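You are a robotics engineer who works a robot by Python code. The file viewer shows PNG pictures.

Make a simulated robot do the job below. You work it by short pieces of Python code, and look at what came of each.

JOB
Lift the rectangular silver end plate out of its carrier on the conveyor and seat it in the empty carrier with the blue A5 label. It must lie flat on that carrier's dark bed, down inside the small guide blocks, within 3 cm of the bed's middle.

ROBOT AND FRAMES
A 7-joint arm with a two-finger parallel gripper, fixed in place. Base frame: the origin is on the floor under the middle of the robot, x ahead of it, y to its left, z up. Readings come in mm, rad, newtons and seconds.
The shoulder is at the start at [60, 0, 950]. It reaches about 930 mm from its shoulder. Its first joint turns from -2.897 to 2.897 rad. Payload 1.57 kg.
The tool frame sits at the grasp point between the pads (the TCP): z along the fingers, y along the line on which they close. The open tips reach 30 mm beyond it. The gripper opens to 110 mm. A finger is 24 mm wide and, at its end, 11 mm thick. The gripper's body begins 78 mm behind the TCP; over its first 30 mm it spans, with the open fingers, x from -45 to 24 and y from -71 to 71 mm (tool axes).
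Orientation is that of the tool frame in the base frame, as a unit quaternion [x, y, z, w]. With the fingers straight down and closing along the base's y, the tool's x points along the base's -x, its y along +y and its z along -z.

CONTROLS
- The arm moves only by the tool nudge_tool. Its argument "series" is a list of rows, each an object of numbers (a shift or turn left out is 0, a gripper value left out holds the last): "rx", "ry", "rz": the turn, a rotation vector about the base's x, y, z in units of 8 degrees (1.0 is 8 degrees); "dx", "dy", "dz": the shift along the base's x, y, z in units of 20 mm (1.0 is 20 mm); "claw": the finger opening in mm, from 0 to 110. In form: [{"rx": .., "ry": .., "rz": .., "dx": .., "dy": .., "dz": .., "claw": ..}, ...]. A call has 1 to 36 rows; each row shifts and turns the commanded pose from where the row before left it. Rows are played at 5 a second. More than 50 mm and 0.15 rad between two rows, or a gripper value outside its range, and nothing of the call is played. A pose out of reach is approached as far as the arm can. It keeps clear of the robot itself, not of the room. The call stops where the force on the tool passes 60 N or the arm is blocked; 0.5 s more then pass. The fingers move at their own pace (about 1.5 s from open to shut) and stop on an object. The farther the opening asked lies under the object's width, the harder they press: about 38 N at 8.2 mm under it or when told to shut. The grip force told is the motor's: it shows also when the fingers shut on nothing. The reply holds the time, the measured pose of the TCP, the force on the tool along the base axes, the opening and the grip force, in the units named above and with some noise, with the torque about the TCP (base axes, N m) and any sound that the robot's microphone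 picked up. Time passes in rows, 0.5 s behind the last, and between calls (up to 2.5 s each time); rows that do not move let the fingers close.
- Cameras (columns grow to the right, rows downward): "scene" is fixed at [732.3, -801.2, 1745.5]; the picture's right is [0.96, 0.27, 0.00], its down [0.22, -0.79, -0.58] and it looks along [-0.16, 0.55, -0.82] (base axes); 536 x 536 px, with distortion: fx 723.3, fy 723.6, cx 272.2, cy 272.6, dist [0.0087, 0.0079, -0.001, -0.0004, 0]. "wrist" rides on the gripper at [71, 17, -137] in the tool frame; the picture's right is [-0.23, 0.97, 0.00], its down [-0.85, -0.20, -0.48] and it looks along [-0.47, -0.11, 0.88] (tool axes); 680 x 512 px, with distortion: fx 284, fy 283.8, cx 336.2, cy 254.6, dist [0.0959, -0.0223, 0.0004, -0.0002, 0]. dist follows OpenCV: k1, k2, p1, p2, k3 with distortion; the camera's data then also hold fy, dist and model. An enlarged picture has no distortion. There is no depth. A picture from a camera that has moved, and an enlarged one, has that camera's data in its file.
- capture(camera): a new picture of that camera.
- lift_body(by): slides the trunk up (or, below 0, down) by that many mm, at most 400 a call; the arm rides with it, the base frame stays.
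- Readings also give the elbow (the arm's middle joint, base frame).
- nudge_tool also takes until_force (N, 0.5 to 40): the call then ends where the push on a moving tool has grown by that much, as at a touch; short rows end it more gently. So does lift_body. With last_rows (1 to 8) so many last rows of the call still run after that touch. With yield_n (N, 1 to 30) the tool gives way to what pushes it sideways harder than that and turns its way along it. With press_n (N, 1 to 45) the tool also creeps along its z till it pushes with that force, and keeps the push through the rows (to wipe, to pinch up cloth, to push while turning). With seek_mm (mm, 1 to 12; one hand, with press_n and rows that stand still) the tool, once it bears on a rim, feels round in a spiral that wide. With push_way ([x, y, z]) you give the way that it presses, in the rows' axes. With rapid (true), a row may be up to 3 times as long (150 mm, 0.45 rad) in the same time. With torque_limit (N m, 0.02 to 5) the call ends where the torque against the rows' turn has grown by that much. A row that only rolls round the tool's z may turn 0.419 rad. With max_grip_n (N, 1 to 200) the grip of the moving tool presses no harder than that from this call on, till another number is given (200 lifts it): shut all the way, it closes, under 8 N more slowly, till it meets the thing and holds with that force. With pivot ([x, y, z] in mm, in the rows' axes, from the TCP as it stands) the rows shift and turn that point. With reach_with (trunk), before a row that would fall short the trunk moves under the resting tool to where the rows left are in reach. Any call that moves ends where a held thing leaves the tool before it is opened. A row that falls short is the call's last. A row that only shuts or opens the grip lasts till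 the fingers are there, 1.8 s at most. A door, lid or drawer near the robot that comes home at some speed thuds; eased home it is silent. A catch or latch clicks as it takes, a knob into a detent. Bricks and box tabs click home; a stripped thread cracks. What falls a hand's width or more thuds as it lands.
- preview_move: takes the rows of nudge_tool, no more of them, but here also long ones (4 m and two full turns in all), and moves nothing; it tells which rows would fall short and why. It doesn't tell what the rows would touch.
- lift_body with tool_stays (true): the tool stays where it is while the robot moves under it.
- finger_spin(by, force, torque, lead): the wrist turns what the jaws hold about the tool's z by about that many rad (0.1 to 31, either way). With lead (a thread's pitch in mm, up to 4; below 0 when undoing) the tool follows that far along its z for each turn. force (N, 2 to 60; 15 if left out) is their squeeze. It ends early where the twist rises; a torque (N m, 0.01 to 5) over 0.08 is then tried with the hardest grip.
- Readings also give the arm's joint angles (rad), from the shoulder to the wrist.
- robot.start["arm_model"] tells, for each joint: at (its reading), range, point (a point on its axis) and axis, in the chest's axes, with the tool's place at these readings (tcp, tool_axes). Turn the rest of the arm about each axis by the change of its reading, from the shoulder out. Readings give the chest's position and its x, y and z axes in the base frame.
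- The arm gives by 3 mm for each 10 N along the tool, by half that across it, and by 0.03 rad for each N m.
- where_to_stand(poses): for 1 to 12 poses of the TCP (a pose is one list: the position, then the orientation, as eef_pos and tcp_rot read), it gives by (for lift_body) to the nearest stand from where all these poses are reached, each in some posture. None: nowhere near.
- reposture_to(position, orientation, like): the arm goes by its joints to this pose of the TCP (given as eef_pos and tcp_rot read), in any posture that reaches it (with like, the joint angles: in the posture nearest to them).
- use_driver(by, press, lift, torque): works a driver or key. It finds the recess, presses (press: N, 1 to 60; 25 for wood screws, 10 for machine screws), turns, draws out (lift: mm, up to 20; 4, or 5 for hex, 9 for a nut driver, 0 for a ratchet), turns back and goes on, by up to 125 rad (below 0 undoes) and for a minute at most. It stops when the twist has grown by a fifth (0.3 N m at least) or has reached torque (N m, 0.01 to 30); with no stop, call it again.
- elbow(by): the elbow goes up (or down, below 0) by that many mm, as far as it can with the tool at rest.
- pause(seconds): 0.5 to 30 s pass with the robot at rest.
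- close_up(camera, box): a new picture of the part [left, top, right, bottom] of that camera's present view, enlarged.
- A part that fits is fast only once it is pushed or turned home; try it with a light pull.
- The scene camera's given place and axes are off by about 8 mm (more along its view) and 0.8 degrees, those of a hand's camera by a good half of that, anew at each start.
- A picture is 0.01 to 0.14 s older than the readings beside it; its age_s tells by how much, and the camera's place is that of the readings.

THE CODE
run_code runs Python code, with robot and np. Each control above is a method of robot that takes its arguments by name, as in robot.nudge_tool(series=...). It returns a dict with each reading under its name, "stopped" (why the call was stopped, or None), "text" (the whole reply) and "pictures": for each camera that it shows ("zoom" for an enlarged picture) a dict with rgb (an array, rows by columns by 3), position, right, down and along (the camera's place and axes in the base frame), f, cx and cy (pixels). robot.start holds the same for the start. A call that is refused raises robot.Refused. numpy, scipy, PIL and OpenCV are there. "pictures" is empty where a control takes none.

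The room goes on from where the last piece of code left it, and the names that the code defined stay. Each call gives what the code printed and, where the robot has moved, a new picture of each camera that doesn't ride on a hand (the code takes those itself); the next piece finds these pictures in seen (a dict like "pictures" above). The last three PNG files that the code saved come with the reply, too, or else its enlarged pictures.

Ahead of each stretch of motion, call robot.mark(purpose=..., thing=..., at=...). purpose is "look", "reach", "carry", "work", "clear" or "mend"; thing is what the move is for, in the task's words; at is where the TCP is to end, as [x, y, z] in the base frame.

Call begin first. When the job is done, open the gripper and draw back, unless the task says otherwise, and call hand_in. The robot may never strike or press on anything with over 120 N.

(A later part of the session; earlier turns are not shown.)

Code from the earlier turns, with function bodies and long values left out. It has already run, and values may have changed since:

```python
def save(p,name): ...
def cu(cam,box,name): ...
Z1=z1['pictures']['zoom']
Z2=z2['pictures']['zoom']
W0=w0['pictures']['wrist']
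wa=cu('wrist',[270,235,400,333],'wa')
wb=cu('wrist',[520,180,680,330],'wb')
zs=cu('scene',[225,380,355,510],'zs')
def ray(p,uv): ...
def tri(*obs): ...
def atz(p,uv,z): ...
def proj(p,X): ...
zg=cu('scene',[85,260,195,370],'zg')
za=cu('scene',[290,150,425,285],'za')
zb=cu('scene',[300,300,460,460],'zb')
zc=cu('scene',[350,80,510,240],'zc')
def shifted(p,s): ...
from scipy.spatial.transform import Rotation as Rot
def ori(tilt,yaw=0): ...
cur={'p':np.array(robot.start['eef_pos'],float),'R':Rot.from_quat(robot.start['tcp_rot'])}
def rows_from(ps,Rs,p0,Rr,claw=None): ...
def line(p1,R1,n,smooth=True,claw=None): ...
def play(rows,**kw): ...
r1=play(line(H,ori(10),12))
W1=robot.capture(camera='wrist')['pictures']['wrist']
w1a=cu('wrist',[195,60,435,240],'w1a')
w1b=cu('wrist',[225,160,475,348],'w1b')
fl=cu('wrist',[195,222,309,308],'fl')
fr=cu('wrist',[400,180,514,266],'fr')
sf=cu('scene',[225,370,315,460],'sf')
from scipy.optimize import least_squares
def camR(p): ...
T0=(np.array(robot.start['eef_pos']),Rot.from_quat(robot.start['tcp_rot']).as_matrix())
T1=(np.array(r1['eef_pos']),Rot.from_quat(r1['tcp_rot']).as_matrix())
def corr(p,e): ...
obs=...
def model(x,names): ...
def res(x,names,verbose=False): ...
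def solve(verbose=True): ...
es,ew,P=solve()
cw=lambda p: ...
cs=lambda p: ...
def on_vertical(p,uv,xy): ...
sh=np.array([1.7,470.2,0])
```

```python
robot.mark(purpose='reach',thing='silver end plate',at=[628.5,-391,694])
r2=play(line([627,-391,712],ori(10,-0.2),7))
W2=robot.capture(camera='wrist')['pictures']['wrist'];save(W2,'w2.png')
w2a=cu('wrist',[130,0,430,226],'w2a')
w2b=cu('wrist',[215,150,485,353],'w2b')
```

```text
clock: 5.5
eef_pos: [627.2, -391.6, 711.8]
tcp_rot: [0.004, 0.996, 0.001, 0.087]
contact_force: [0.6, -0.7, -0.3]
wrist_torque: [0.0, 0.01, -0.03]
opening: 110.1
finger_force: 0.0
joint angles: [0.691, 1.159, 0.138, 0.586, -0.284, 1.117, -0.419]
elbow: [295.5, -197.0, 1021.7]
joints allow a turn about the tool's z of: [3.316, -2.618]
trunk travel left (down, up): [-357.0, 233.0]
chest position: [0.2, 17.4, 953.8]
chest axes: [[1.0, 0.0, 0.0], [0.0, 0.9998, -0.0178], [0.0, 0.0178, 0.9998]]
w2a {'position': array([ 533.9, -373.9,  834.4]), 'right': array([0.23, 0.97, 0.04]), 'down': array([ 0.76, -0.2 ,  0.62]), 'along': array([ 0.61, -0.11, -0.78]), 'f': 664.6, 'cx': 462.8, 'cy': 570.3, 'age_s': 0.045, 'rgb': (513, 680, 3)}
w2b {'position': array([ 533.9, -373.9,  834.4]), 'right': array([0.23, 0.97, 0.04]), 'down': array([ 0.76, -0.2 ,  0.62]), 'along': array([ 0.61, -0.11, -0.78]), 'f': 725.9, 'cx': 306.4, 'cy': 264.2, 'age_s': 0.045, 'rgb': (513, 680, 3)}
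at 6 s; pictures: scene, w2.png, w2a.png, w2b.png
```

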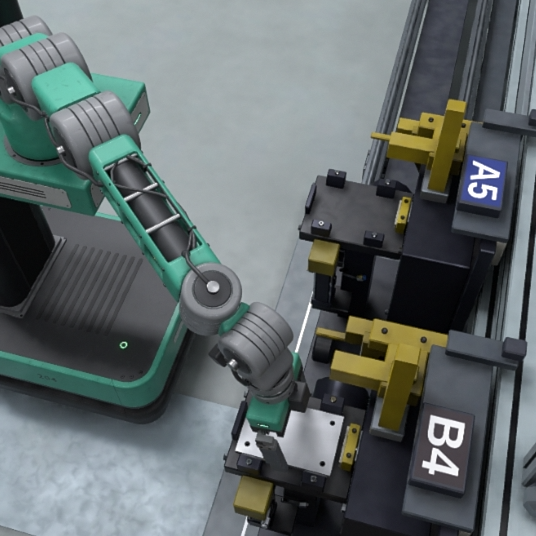

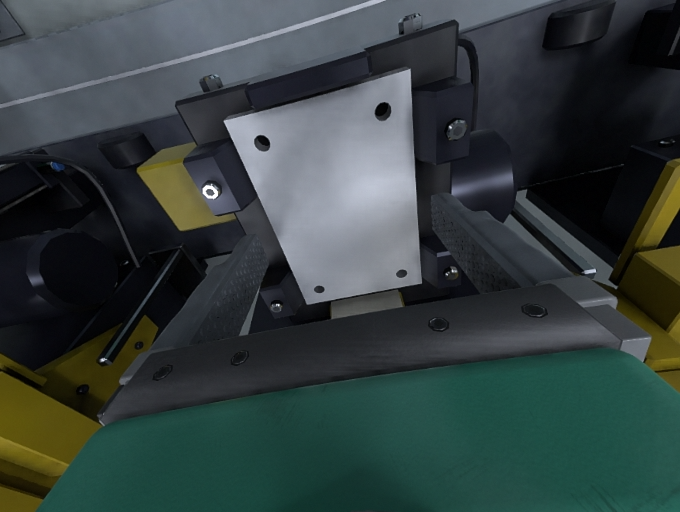

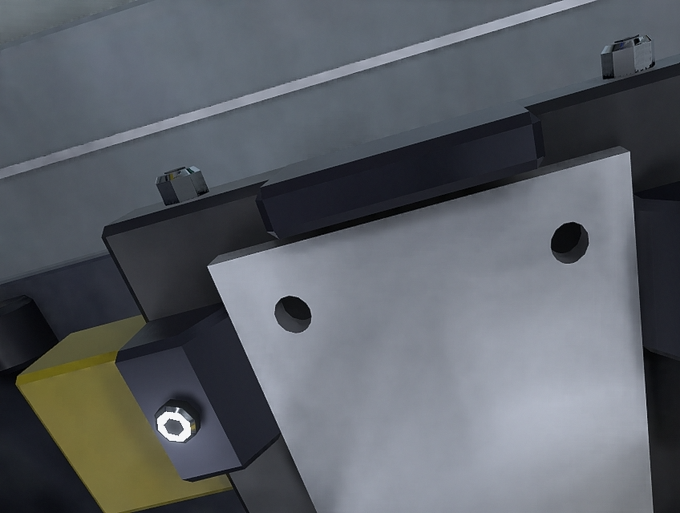

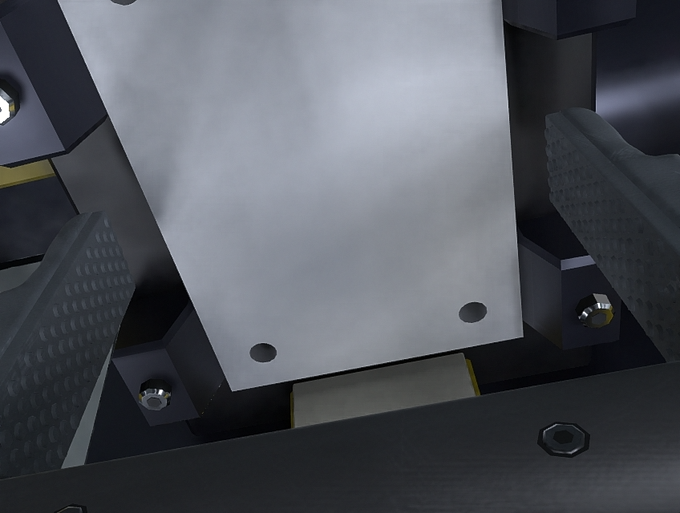

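```python
new={'c--':(w2a,(208,266)),'c-+':(w2a,(630,152)),'h--':(w2a,(293,314)),'h-+':(w2a,(570,242.5)),'s--':(w2a,(174,426)),'c+-':(w2b,(232,391)),'c++':(w2b,(522.5,336.5)),'h+-':(w2b,(263,352.5)),'h++':(w2b,(473,312)),'s+-':(w2b,(154,402)),'s++':(w2b,(599,318))}
for n,(p,uv) in new.items():
    print(n,atz(cw(p),uv,P[n][2])-P[n]); obs[n].append(('w',p,uv))
es,ew,P=solve(False)
print(np.mean([P[n] for n in P if n[0]=='c'],0))
```

```text
c-- [-0.36  0.33  0.  ]
c-+ [-0.28 -0.95  0.  ]
h-- [-0.39  0.04  0.  ]
h-+ [-0.45 -0.63  0.  ]
s-- [-0.46  0.16  0.  ]
c+- [-1.46  0.09  0.  ]
c++ [-1.19 -0.54  0.  ]
h+- [-1.01 -0.11  0.  ]
h++ [-1.06 -0.5   0.  ]
s+- [-0.5   0.21  0.  ]
s++ [-0.32 -0.69  0.  ]
cost 14.81797696581186 es [  1.87  -1.09 -10.03] [-1.14 -0.47  0.96] ew [-5.85 -1.51 -3.63] [-0.29 -0.02 -0.02] 11.593187649852439 10.406532556707191 1.20466789039351 -0.15972239346006067
c-- [ 557.08 -439.99  669.18] [0.67 0.42 1.52]
c-+ [ 557.34 -341.67  669.19] [0.7  0.4  1.52]
c++ [ 707.85 -342.28  669.3 ] [1.03 0.42 1.51]
c+- [ 707.99 -440.5   669.21] [0.95 0.42 1.51]
h-- [ 571.94 -425.    669.27] [0.69 0.4  1.52]
h-+ [ 572.15 -356.82  669.26] [0.71 0.38 1.52]
h++ [ 692.68 -357.01  669.28] [0.98 0.41 1.51]
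h+- [ 692.47 -425.31  669.29] [0.93 0.43 1.51]
s-- [ 584.85 -457.2   687.86] [0.69 0.44 1.51]
s-+ [ 585.38 -324.57  688.02] [0.76 0.44 1.55]
s++ [ 685.54 -324.81  688.18] [0.99 0.44 1.51]
s+- [ 685.49 -457.74  688.1 ] [0.89 0.47 1.49]
As-- [586.5   14.12 687.92] [1.29 1.2  1.63]
As+- [686.83  13.66 687.7 ] [1.49 1.13 1.61]
[ 632.56 -391.11  669.22]
at 6 s; pictures: none, as the robot has not moved
```

```python
rows=line([628.5,-391.2,692.8],cur['R'],4,smooth=False)
r3=play(rows,until_force=5,last_rows=None) if False else play(rows,until_force=5)
if r3['stopped'] is None:
    r4=play([{'claw':85}])
W3=robot.capture(camera='wrist')['pictures']['wrist'];save(W3,'w3.png')
s3=cu('scene',[235,410,335,510],'s3')
w3b=cu('wrist',[215,150,485,353],'w3b')
```

```text
clock: 6.7
eef_pos: [630.0, -390.7, 692.8]
tcp_rot: [0.004, 0.996, 0.001, 0.087]
contact_force: [0.3, -0.7, 0.5]
wrist_torque: [0.0, 0.03, -0.03]
opening: 110.1
finger_force: 0.1
joint angles: [0.688, 1.196, 0.138, 0.569, -0.271, 1.098, -0.429]
elbow: [296.6, -196.8, 1006.2]
joints allow a turn about the tool's z of: [3.491, -2.618]
trunk travel left (down, up): [-357.0, 233.0]
chest position: [0.2, 17.3, 953.8]
chest axes: [[1.0, 0.0, 0.0], [0.0, 0.9998, -0.0177], [0.0, 0.0177, 0.9998]]
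clock: 7.5
eef_pos: [629.8, -390.3, 692.2]
tcp_rot: [0.002, 0.996, -0.002, 0.087]
contact_force: [0.4, 1.0, 0.3]
mean force: [-0.38, -0.04, 0.01]
wrist_torque: [0.15, -0.01, 0.0]
opening: 97.6
finger_force: 38.2
joint angles: [0.686, 1.189, 0.145, 0.576, -0.262, 1.091, -0.436]
elbow: [295.2, -194.1, 1008.8]
joints allow a turn about the tool's z of: [3.491, -2.618]
trunk travel left (down, up): [-357.0, 233.0]
chest position: [0.2, 17.3, 953.8]
chest axes: [[1.0, 0.0001, 0.0], [-0.0001, 0.9998, -0.0177], [0.0, 0.0177, 0.9998]]
s3 {'position': array([ 732.3, -801.2, 1745.5]), 'right': array([0.96, 0.27, 0.  ]), 'down': array([ 0.22, -0.79, -0.58]), 'along': array([-0.16,  0.55, -0.82]), 'f': 3877.5, 'cx': 199.1, 'cy': -736.4, 'age_s': 0.04, 'rgb': (536, 536, 3)}
w3b {'position': array([ 536. , -372.6,  816. ]), 'right': array([0.23, 0.97, 0.04]), 'down': array([ 0.76, -0.2 ,  0.62]), 'along': array([ 0.61, -0.11, -0.78]), 'f': 725.9, 'cx': 306.4, 'cy': 264.2, 'age_s': 0.049, 'rgb': (513, 680, 3)}
at 8 s; pictures: scene, w3.png, s3.png, w3b.png
```

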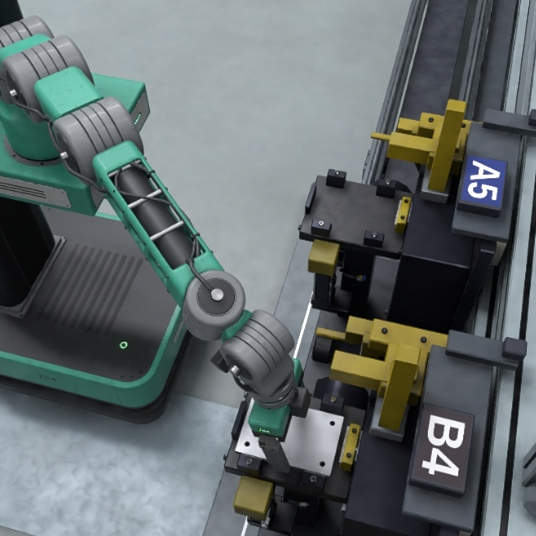

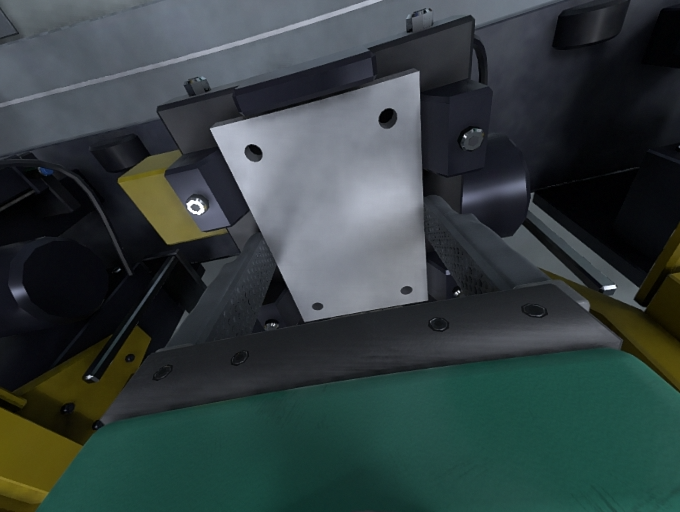

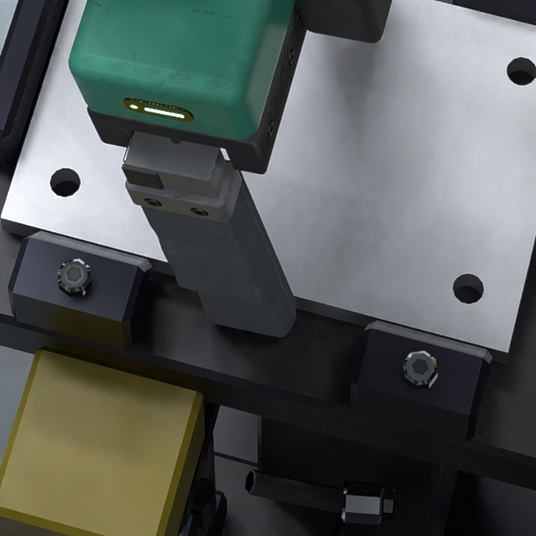

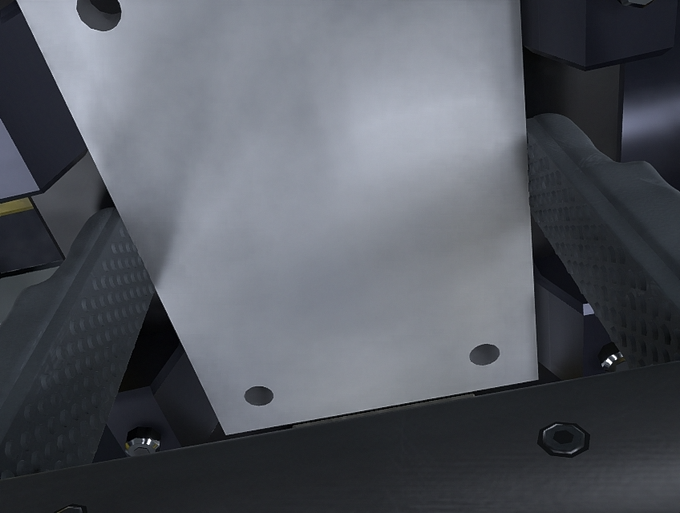

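```python
G=(cur['p'].copy(),cur['R'])
w3a=robot.close_up(camera='wrist',box=[150,50,510,330])['pictures']['zoom']
robot.mark(purpose='carry',thing='silver end plate',at=[631.5,79.5,692])
r5=play(line(cur['p']+[0.5,0,42],cur['R'],7))
W4=robot.capture(camera='wrist')['pictures']['wrist'];save(W4,'w4.png')
save(w3a,'w3a.png')
w4a=cu('wrist',[150,50,510,330],'w4a')
```

```text
clock: 9.4
eef_pos: [629.8, -389.9, 733.6]
tcp_rot: [0.003, 0.996, -0.001, 0.087]
contact_force: [-0.5, 0.2, -3.7]
wrist_torque: [0.01, 0.03, -0.01]
opening: 97.6
finger_force: 38.1
joint angles: [0.691, 1.14, 0.12, 0.586, -0.3, 1.152, -0.4]
elbow: [292.7, -195.3, 1029.4]
joints allow a turn about the tool's z of: [3.316, -2.793]
trunk travel left (down, up): [-357.0, 233.0]
chest position: [0.4, 17.2, 953.8]
chest axes: [[1.0, -0.0001, -0.0002], [0.0001, 0.9998, -0.0176], [0.0002, 0.0176, 0.9998]]
w4a {'position': array([ 536. , -372.7,  857.5]), 'right': array([0.23, 0.97, 0.04]), 'down': array([ 0.76, -0.2 ,  0.62]), 'along': array([ 0.61, -0.12, -0.78]), 'f': 536.3, 'cx': 350.5, 'cy': 371.7, 'age_s': 0.02, 'rgb': (513, 680, 3)}
at 9 s; pictures: scene, w4.png, w3a.png, w4a.png
```

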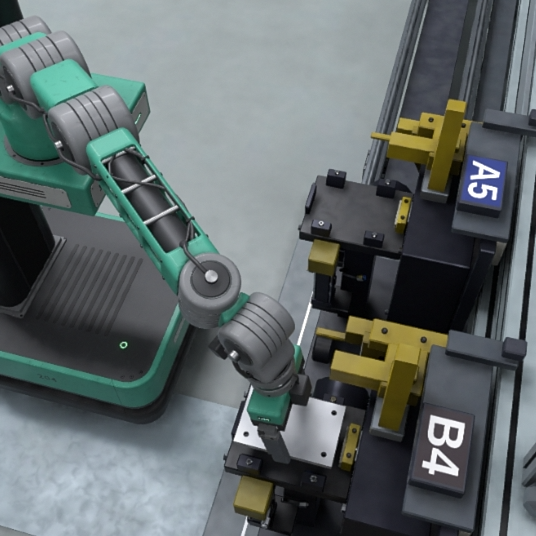

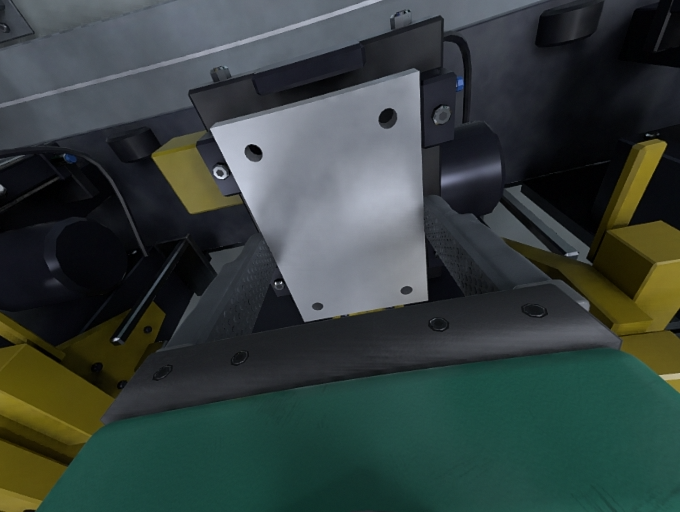

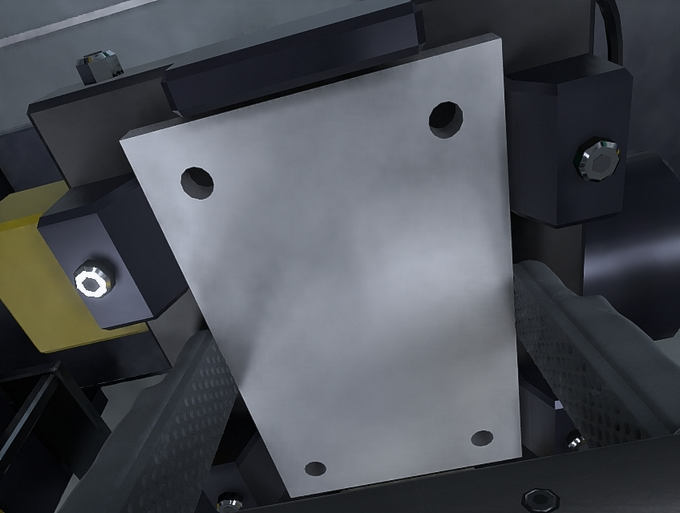

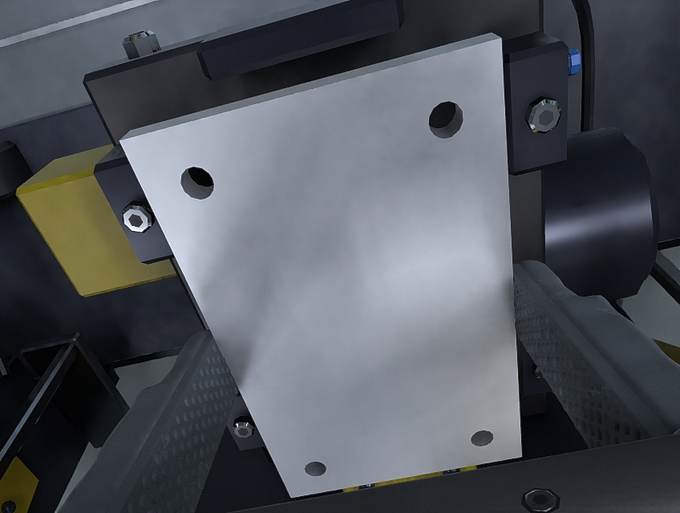

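```python
from scipy.interpolate import BSpline
def curve(ctrl,n,R1=None,claw=None):
    C=np.array([cur['p']]+ctrl,float);k=min(3,len(C)-1)
    t=np.r_[np.zeros(k),np.linspace(0,1,len(C)-k+1),np.ones(k)]
    Q=BSpline(t,C,k)(np.linspace(0,1,2000));L=np.r_[0,np.cumsum(np.linalg.norm(np.diff(Q,axis=0),axis=1))]
    u=np.arange(1,n+1)/n;s=3*u**2-2*u**3
    ps=np.array([np.interp(s*L[-1],L,Q[:,i]) for i in range(3)]).T
    Ra=cur['R'];rv=((R1 if R1 is not None else Ra)*Ra.inv()).as_rotvec()
    return ps,rows_from(list(ps),[Rot.from_rotvec(rv*k)*Ra for k in s],cur['p'],Ra,claw)
ps,rows=curve([[600,-392,752],[560,-385,765],[562,-270,768],[565,-130,768],[625,20,758],[631,79.5,736]],24)
print(ps)
pv=robot.preview_move(series=rows)['text'];print(pv)
ok=all(p[0]+78<660 for p in ps if -385<p[1]<-110) and 'every row' in pv
print(ok)
```

```text
[[ 627.5  -390.05  735.01]
 [ 620.79 -390.36  738.98]
 [ 609.9  -390.27  745.  ]
 [ 595.13 -388.14  752.24]
 [ 578.48 -379.25  759.17]
 [ 567.28 -359.3   763.49]
 [ 562.91 -333.45  765.66]
 [ 561.75 -304.84  766.79]
 [ 562.   -274.32  767.39]
 [ 562.72 -242.42  767.71]
 [ 564.35 -209.62  767.72]
 [ 567.73 -176.49  767.32]
 [ 573.18 -143.65  766.51]
 [ 580.57 -111.68  765.33]
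 [ 589.28  -81.02  763.78]
 [ 598.24  -51.92  761.68]
 [ 606.69  -24.66  758.92]
 [ 614.13    0.39  755.51]
 [ 620.22   22.8   751.55]
 [ 624.82   42.13  747.29]
 [ 627.95   57.9   743.09]
 [ 629.81   69.64  739.45]
 [ 630.73   76.97  736.92]
 [ 631.     79.5   736.  ]]
every row is in reach
True
at 9 s; pictures: scene
```

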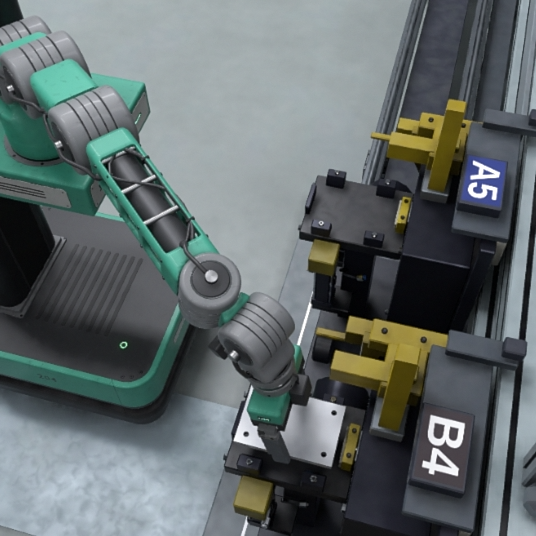

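```python
s4=robot.close_up(camera='scene',box=[220,370,360,510])['pictures']['zoom']
robot.mark(purpose='carry',thing='silver end plate',at=[631.5,79.5,692])
r6=play(rows)
W5=robot.capture(camera='wrist')['pictures']['wrist'];save(W5,'w5.png')
w5a=cu('wrist',[150,50,510,330],'w5a')
s5=cu('scene',[290,140,425,275],'s5')
```

```text
clock: 15.4
eef_pos: [630.0, 78.4, 737.1]
tcp_rot: [0.0, 0.996, 0.001, 0.086]
contact_force: [0.1, -0.1, -4.7]
wrist_torque: [0.01, -0.01, -0.01]
opening: 97.6
finger_force: 37.7
joint angles: [-0.115, 0.424, 0.476, 1.295, 0.002, 0.773, 0.117]
elbow: [270.6, 24.2, 1160.8]
joints allow a turn about the tool's z of: [2.793, -3.142]
trunk travel left (down, up): [-357.0, 233.0]
chest position: [0.5, 17.4, 953.8]
chest axes: [[1.0, 0.0, -0.0003], [0.0, 0.9998, -0.0178], [0.0003, 0.0178, 0.9998]]
w5a {'position': array([536.7,  94.9, 860.3]), 'right': array([0.23, 0.97, 0.04]), 'down': array([ 0.76, -0.2 ,  0.62]), 'along': array([ 0.61, -0.11, -0.79]), 'f': 536.3, 'cx': 350.5, 'cy': 371.7, 'age_s': 0.031, 'rgb': (513, 680, 3)}
s5 {'position': array([ 732.3, -801.2, 1745.5]), 'right': array([0.96, 0.27, 0.  ]), 'down': array([ 0.22, -0.79, -0.58]), 'along': array([-0.16,  0.55, -0.82]), 'f': 2871.3, 'cx': -70.6, 'cy': 525.8, 'age_s': 0.022, 'rgb': (536, 536, 3)}
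at 15 s; pictures: scene, w5.png, w5a.png, s5.png
```

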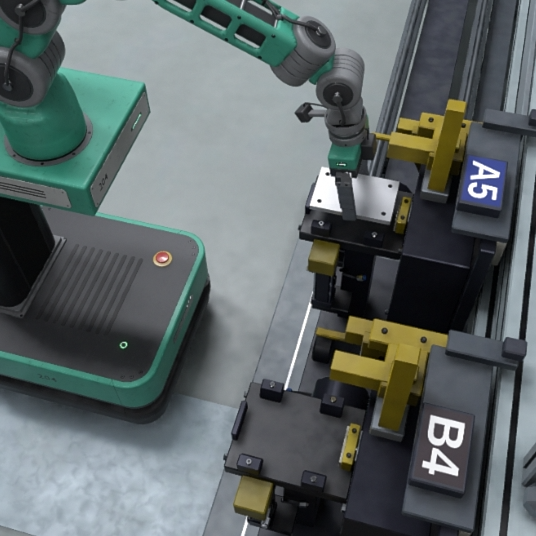

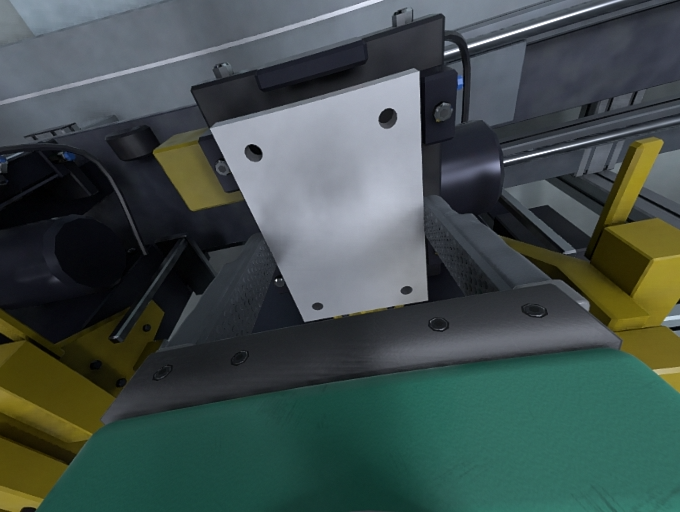

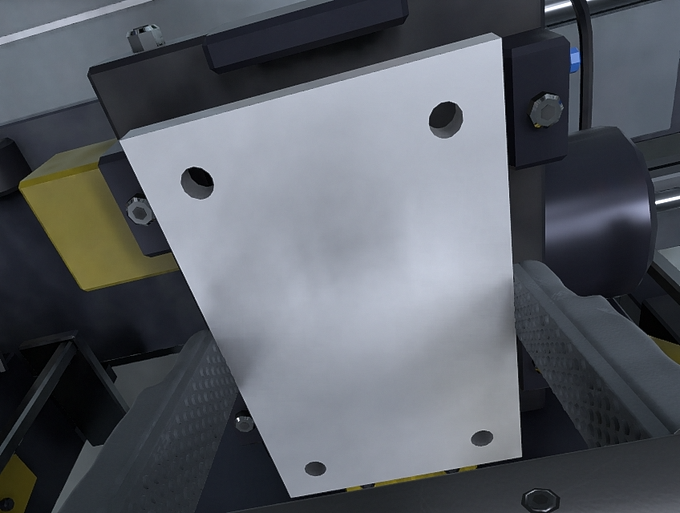

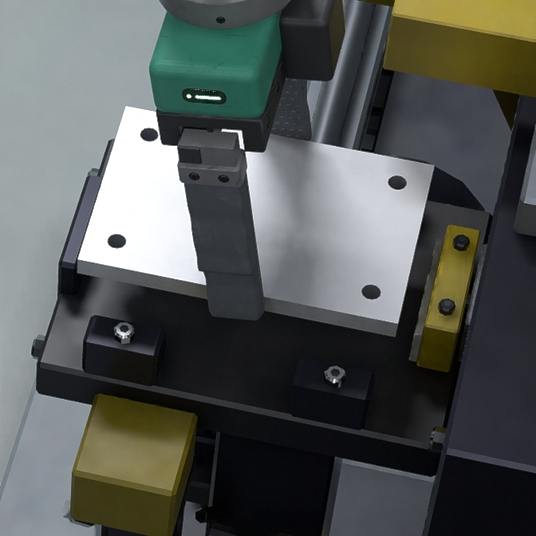

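```python
A=[];B=[]
for n,a,b,z in [('s--',(136,219),(139,213),688),('s-+',(545,116),(547,110),688),('s+-',(242,429),(244,424),688),('bed--',(84,76),(89,68),659.5),('stop',(198,46),(205,39),684)]:
    Xa=atz(cw(w4a),a,z);Xb=atz(cw(w5a),b,z);print(n,Xa,Xb,Xb-Xa);A.append(Xa);B.append(Xb)
hol={'h--':(197,183),'h-+':(446,119.5),'h++':(482,438),'h+-':(315.5,469)}
for im,z in((w3a,669.3),(w4a,669.3+41.4),(w5a,669.3+44.9)):
    Hh=np.array([atz(cw(im),uv,z) for uv in hol.values()]);print(Hh,Hh.mean(0),np.degrees(np.arctan2(*((Hh[2]+Hh[3]-Hh[0]-Hh[1])[[1,0]]))))
print(atz(cw(w3a),(91,281),688),atz(cw(w3a),(602,162),688))
for n,b in [('h--',(116.5,241)),('h-+',(149,134.5)),('h++',(397.5,182.5)),('h+-',(371.5,292))]:
    print(n,tri((cs(s5),b),(cw(w5a),hol[n])))
for n,a,b in [('s--',(124,290),(139,213)),('s-+',(186,86),(547,110)),('s+-',(335,335),(244,424))]:
    print(n,tri((cs(za),a),(cw(w5a),b)))
e1=cu('scene',[220,370,360,510],'e1')
```

```text
s-- [ 585.24 -456.66  688.  ] [585.25  13.05 688.  ] [  0.   469.71   0.  ]
s-+ [ 585.67 -324.37  688.  ] [585.01 146.01 688.  ] [ -0.66 470.37   0.  ]
s+- [ 685.09 -457.45  688.  ] [685.19  13.08 688.  ] [  0.1  470.53   0.  ]
bed-- [ 545.77 -463.13  659.5 ] [545.14   7.37 659.5 ] [ -0.63 470.5    0.  ]
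stop [ 544.75 -418.24  684.  ] [544.47  52.32 684.  ] [ -0.28 470.56   0.  ]
[[ 572.68 -425.05  669.3 ]
 [ 572.86 -356.44  669.3 ]
 [ 694.2  -356.74  669.3 ]
 [ 694.11 -425.38  669.3 ]] [ 633.46 -390.9   669.3 ] -0.14976847624397616
[[ 572.77 -425.36  710.7 ]
 [ 573.08 -356.68  710.7 ]
 [ 694.66 -357.23  710.7 ]
 [ 694.47 -426.    710.7 ]] [ 633.75 -391.32  710.7 ] -0.27660843965911314
[[573.24  43.59 714.2 ]
 [573.17 111.84 714.2 ]
 [693.91 112.12 714.2 ]
 [693.82  43.9  714.2 ]] [633.54  77.86 714.2 ] 0.1411784936805053
[ 585.03 -456.83  688.  ] [ 586.09 -323.66  688.  ]
h-- (array([574.05,  43.82, 714.14]), [0.8, 0.8])
h-+ (array([574.  , 112.31, 713.75]), [0.8, 0.8])
h++ (array([695.02, 112.55, 713.64]), [0.5, 0.5])
h+- (array([695.04,  44.02, 713.7 ]), [0.6, 0.6])
s-- (array([585.85,  13.5 , 688.53]), [0.8, 0.8])
s-+ (array([586.2 , 147.12, 686.05]), [0.7, 0.7])
s+- (array([686.45,  13.11, 687.45]), [0.7, 0.7])
e1 {'position': array([ 732.3, -801.2, 1745.5]), 'right': array([0.96, 0.27, 0.  ]), 'down': array([ 0.22, -0.79, -0.58]), 'along': array([-0.16,  0.55, -0.82]), 'f': 2769.4, 'cx': 199.5, 'cy': -372.7, 'age_s': 0.022, 'rgb': (536, 536, 3)}
at 15 s; pictures: e1.png
```

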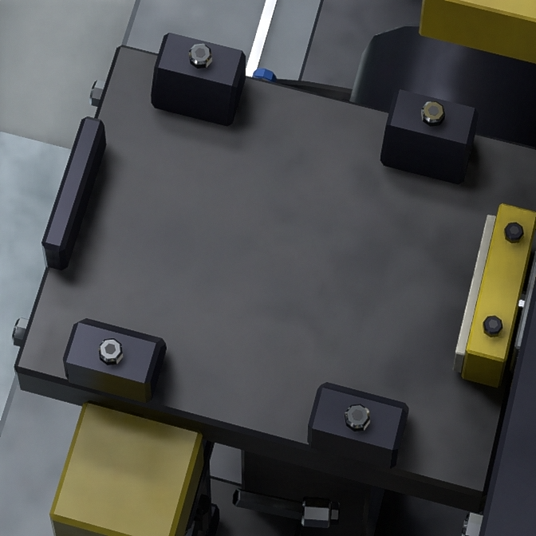

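```python
robot.mark(purpose='carry',thing='silver end plate',at=[631.2,79.8,692])
dz=[-4,-5,-5,-5,-5,-5,-4.5,-4,-3,-2,-1.5,-1,-1,-0.8]
rows=[{'dz':d/20} for d in dz]
for r in rows[:3]: r['dx']=1.2/60;r['dy']=1.4/60
r7=play(rows,until_force=6)
W6=robot.capture(camera='wrist')['pictures']['wrist'];save(W6,'w6.png')
w6a=cu('wrist',[150,50,510,330],'w6a')
s6=cu('scene',[290,140,425,275],'s6')
```

```text
clock: 18.4
eef_pos: [632.0, 79.0, 693.9]
tcp_rot: [0.001, 0.996, -0.002, 0.087]
contact_force: [0.4, 0.4, -0.3]
wrist_torque: [-0.18, 0.03, 0.0]
opening: 97.6
finger_force: 38.6
joint angles: [-0.122, 0.497, 0.504, 1.271, 0.009, 0.695, 0.119]
elbow: [286.4, 26.9, 1142.3]
joints allow a turn about the tool's z of: [2.793, -3.142]
trunk travel left (down, up): [-357.0, 233.0]
chest position: [0.2, 17.5, 953.9]
chest axes: [[1.0, -0.0001, 0.0], [0.0001, 0.9998, -0.0179], [0.0, 0.0179, 0.9998]]
w6a {'position': array([536.5,  97.2, 814.9]), 'right': array([0.23, 0.97, 0.04]), 'down': array([ 0.76, -0.2 ,  0.62]), 'along': array([ 0.61, -0.11, -0.78]), 'f': 536.3, 'cx': 350.5, 'cy': 371.7, 'age_s': 0.036, 'rgb': (513, 680, 3)}
s6 {'position': array([ 732.3, -801.2, 1745.5]), 'right': array([0.96, 0.27, 0.  ]), 'down': array([ 0.22, -0.79, -0.58]), 'along': array([-0.16,  0.55, -0.82]), 'f': 2871.3, 'cx': -70.6, 'cy': 525.8, 'age_s': 0.028, 'rgb': (536, 536, 3)}
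at 18 s; pictures: scene, w6.png, w6a.png, s6.png
```

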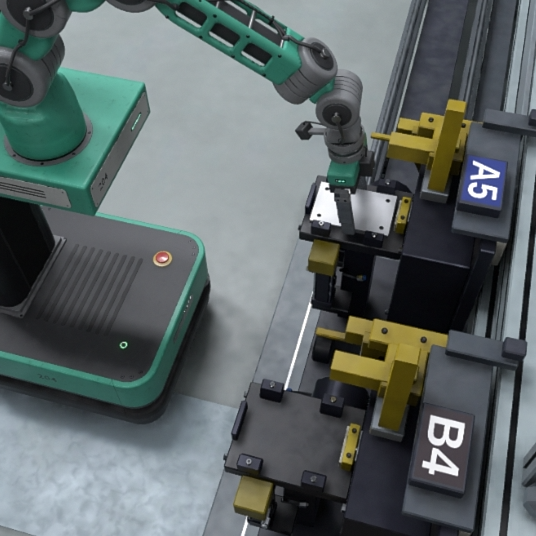

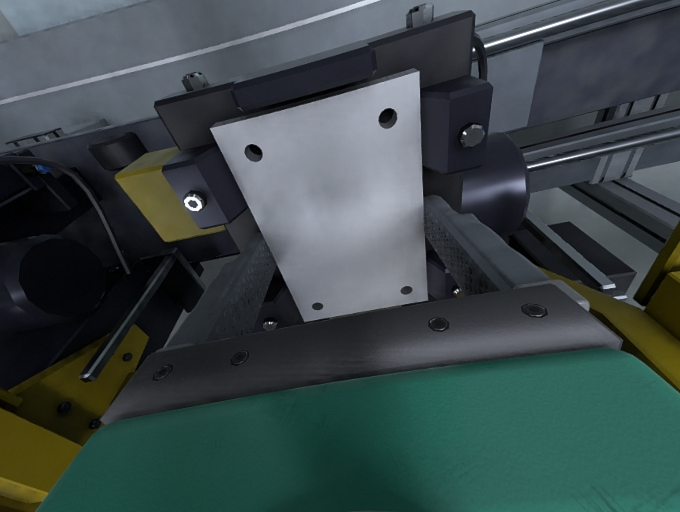

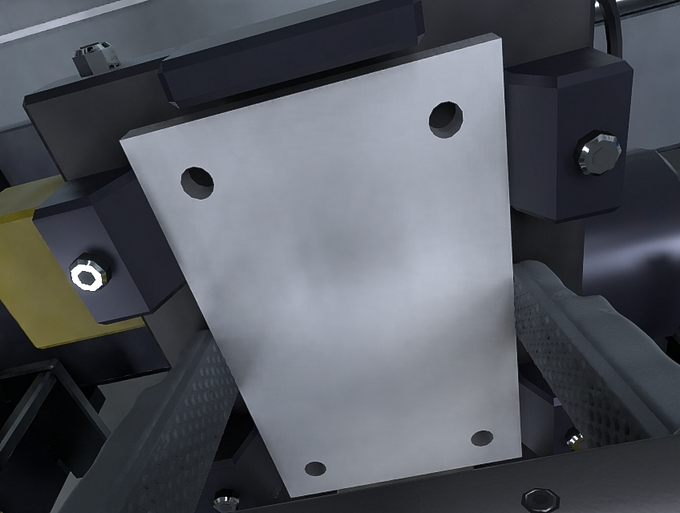

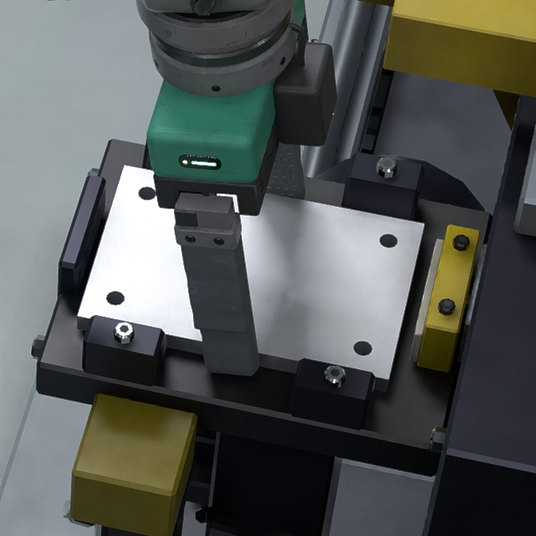

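```python
E=[565,79,810]
robot.mark(purpose='clear',thing='silver end plate',at=E)
ro=play([{'claw':110}])
if ro['opening']>107:
    ps,rows=curve([[631,79,735],[618,79,775],E],9)
    r8=play(rows)
W7=robot.capture(camera='wrist')['pictures']['wrist'];save(W7,'w7.png')
w7a=cu('wrist',[215,130,455,310],'w7a')
s7=cu('scene',[295,160,415,280],'s7')
```

```text
clock: 19.4
eef_pos: [631.6, 78.8, 694.2]
tcp_rot: [0.002, 0.996, -0.002, 0.087]
contact_force: [0.6, 0.4, -0.3]
mean force: [-0.21, 0.62, -0.65]
wrist_torque: [-0.01, 0.0, 0.01]
opening: 109.9
finger_force: 0.1
joint angles: [-0.122, 0.494, 0.504, 1.274, 0.01, 0.695, 0.119]
elbow: [282.9, 26.7, 1142.8]
joints allow a turn about the tool's z of: [2.793, -3.142]
trunk travel left (down, up): [-357.0, 233.0]
chest position: [0.2, 17.4, 953.8]
chest axes: [[1.0, 0.0, 0.0], [0.0, 0.9998, -0.0178], [0.0, 0.0178, 0.9998]]
clock: 21.7
eef_pos: [564.1, 80.7, 804.5]
tcp_rot: [0.001, 0.996, -0.002, 0.087]
contact_force: [-0.4, -0.7, -0.5]
wrist_torque: [0.02, 0.0, 0.04]
opening: 109.9
finger_force: 0.1
joint angles: [-0.138, 0.108, 0.489, 1.55, 0.016, 0.819, 0.129]
elbow: [195.3, 17.6, 1216.4]
joints allow a turn about the tool's z of: [2.793, -3.142]
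trunk travel left (down, up): [-357.0, 233.0]
chest position: [0.3, 17.5, 953.8]
chest axes: [[1.0, 0.0, -0.0001], [0.0, 0.9998, -0.0178], [0.0001, 0.0178, 0.9998]]
w7a {'position': array([470.4,  97.4, 928.3]), 'right': array([0.23, 0.97, 0.03]), 'down': array([ 0.76, -0.2 ,  0.62]), 'along': array([ 0.61, -0.12, -0.78]), 'f': 818.6, 'cx': 343.1, 'cy': 353.6, 'age_s': 0.043, 'rgb': (513, 680, 3)}
s7 {'position': array([ 732.3, -801.2, 1745.5]), 'right': array([0.96, 0.27, 0.  ]), 'down': array([ 0.22, -0.79, -0.58]), 'along': array([-0.16,  0.55, -0.82]), 'f': 3232.2, 'cx': -102.0, 'cy': 502.6, 'age_s': 0.034, 'rgb': (536, 536, 3)}
at 22 s; pictures: scene, w7.png, w7a.png, s7.png
```

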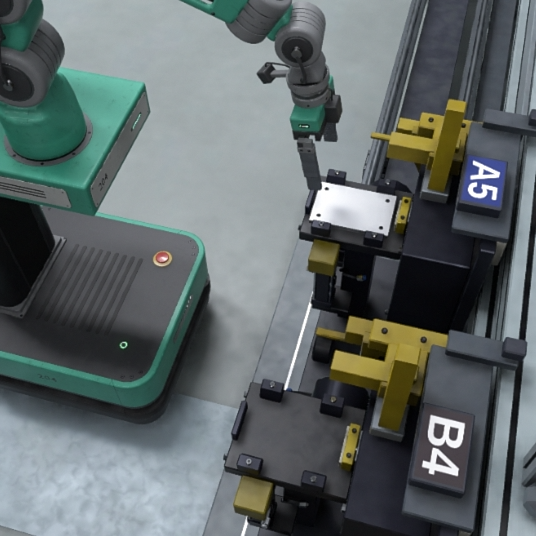

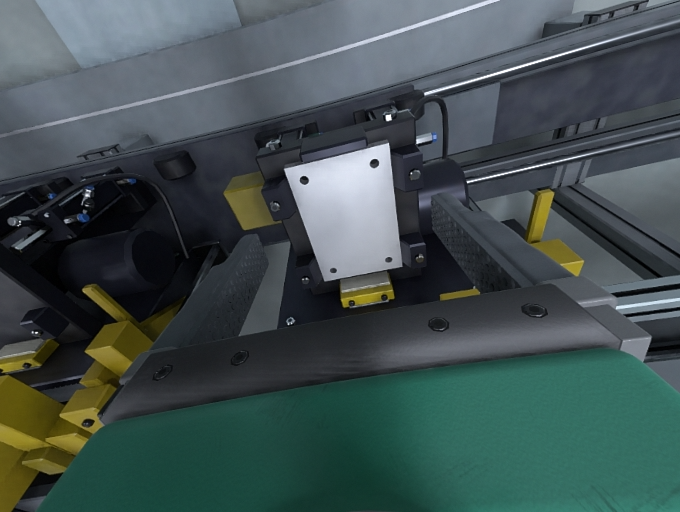

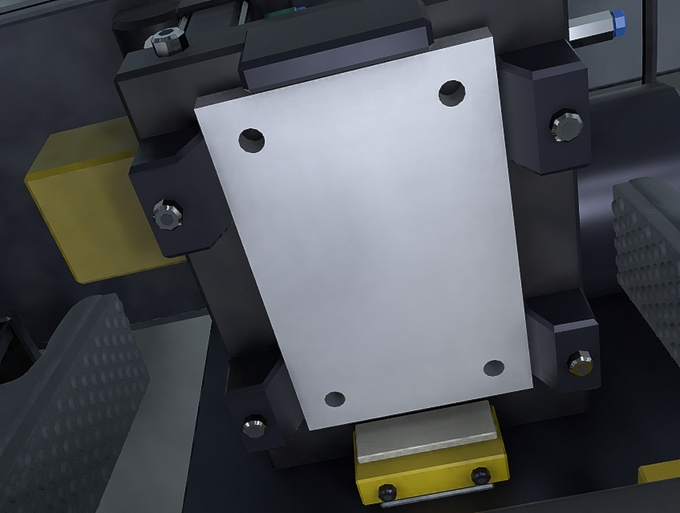

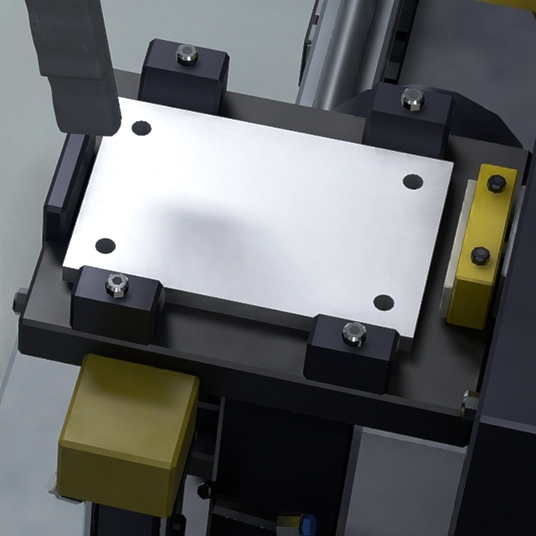

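```python
Hh=np.array([tri((cw(w7a),a),(cs(s7),b))[0] for a,b in [((251.5,140.5),(105,245.5)),((452,93),(141.5,128)),((493.5,368),(413,182)),((335,399),(383.5,302))]])
Sc=np.array([tri((cw(w7a),a),(cs(s7),b))[0] for a,b in [((167,217),(117,283)),((568,127),(187,52)),((583,366),(413,97)),((253,429),(354,331))]])
print(Hh,Hh.mean(0));print(Sc,Sc.mean(0));print('below screws',Sc[:,2]-Hh[:,2],'(18.7 in B4)')
print('bed',atz(cs(s7),(20,322),659.5),atz(cs(s7),(527,150),659.5))
```

```text
[[574.23  44.91 670.6 ]
 [574.52 112.95 670.31]
 [694.92 112.58 670.36]
 [694.56  44.76 670.65]] [634.56  78.8  670.48]
[[586.11  13.06 687.96]
 [586.73 145.48 688.  ]
 [687.21 145.16 687.81]
 [686.07  12.24 688.97]] [636.53  78.98 688.19]
below screws [17.36 17.68 17.44 18.33] (18.7 in B4)
bed [547.69   4.59 659.5 ] [739.83 152.87 659.5 ]
at 22 s; pictures: none, as the robot has not moved
```

Request:
hand_in()

```text
Handed in.
```

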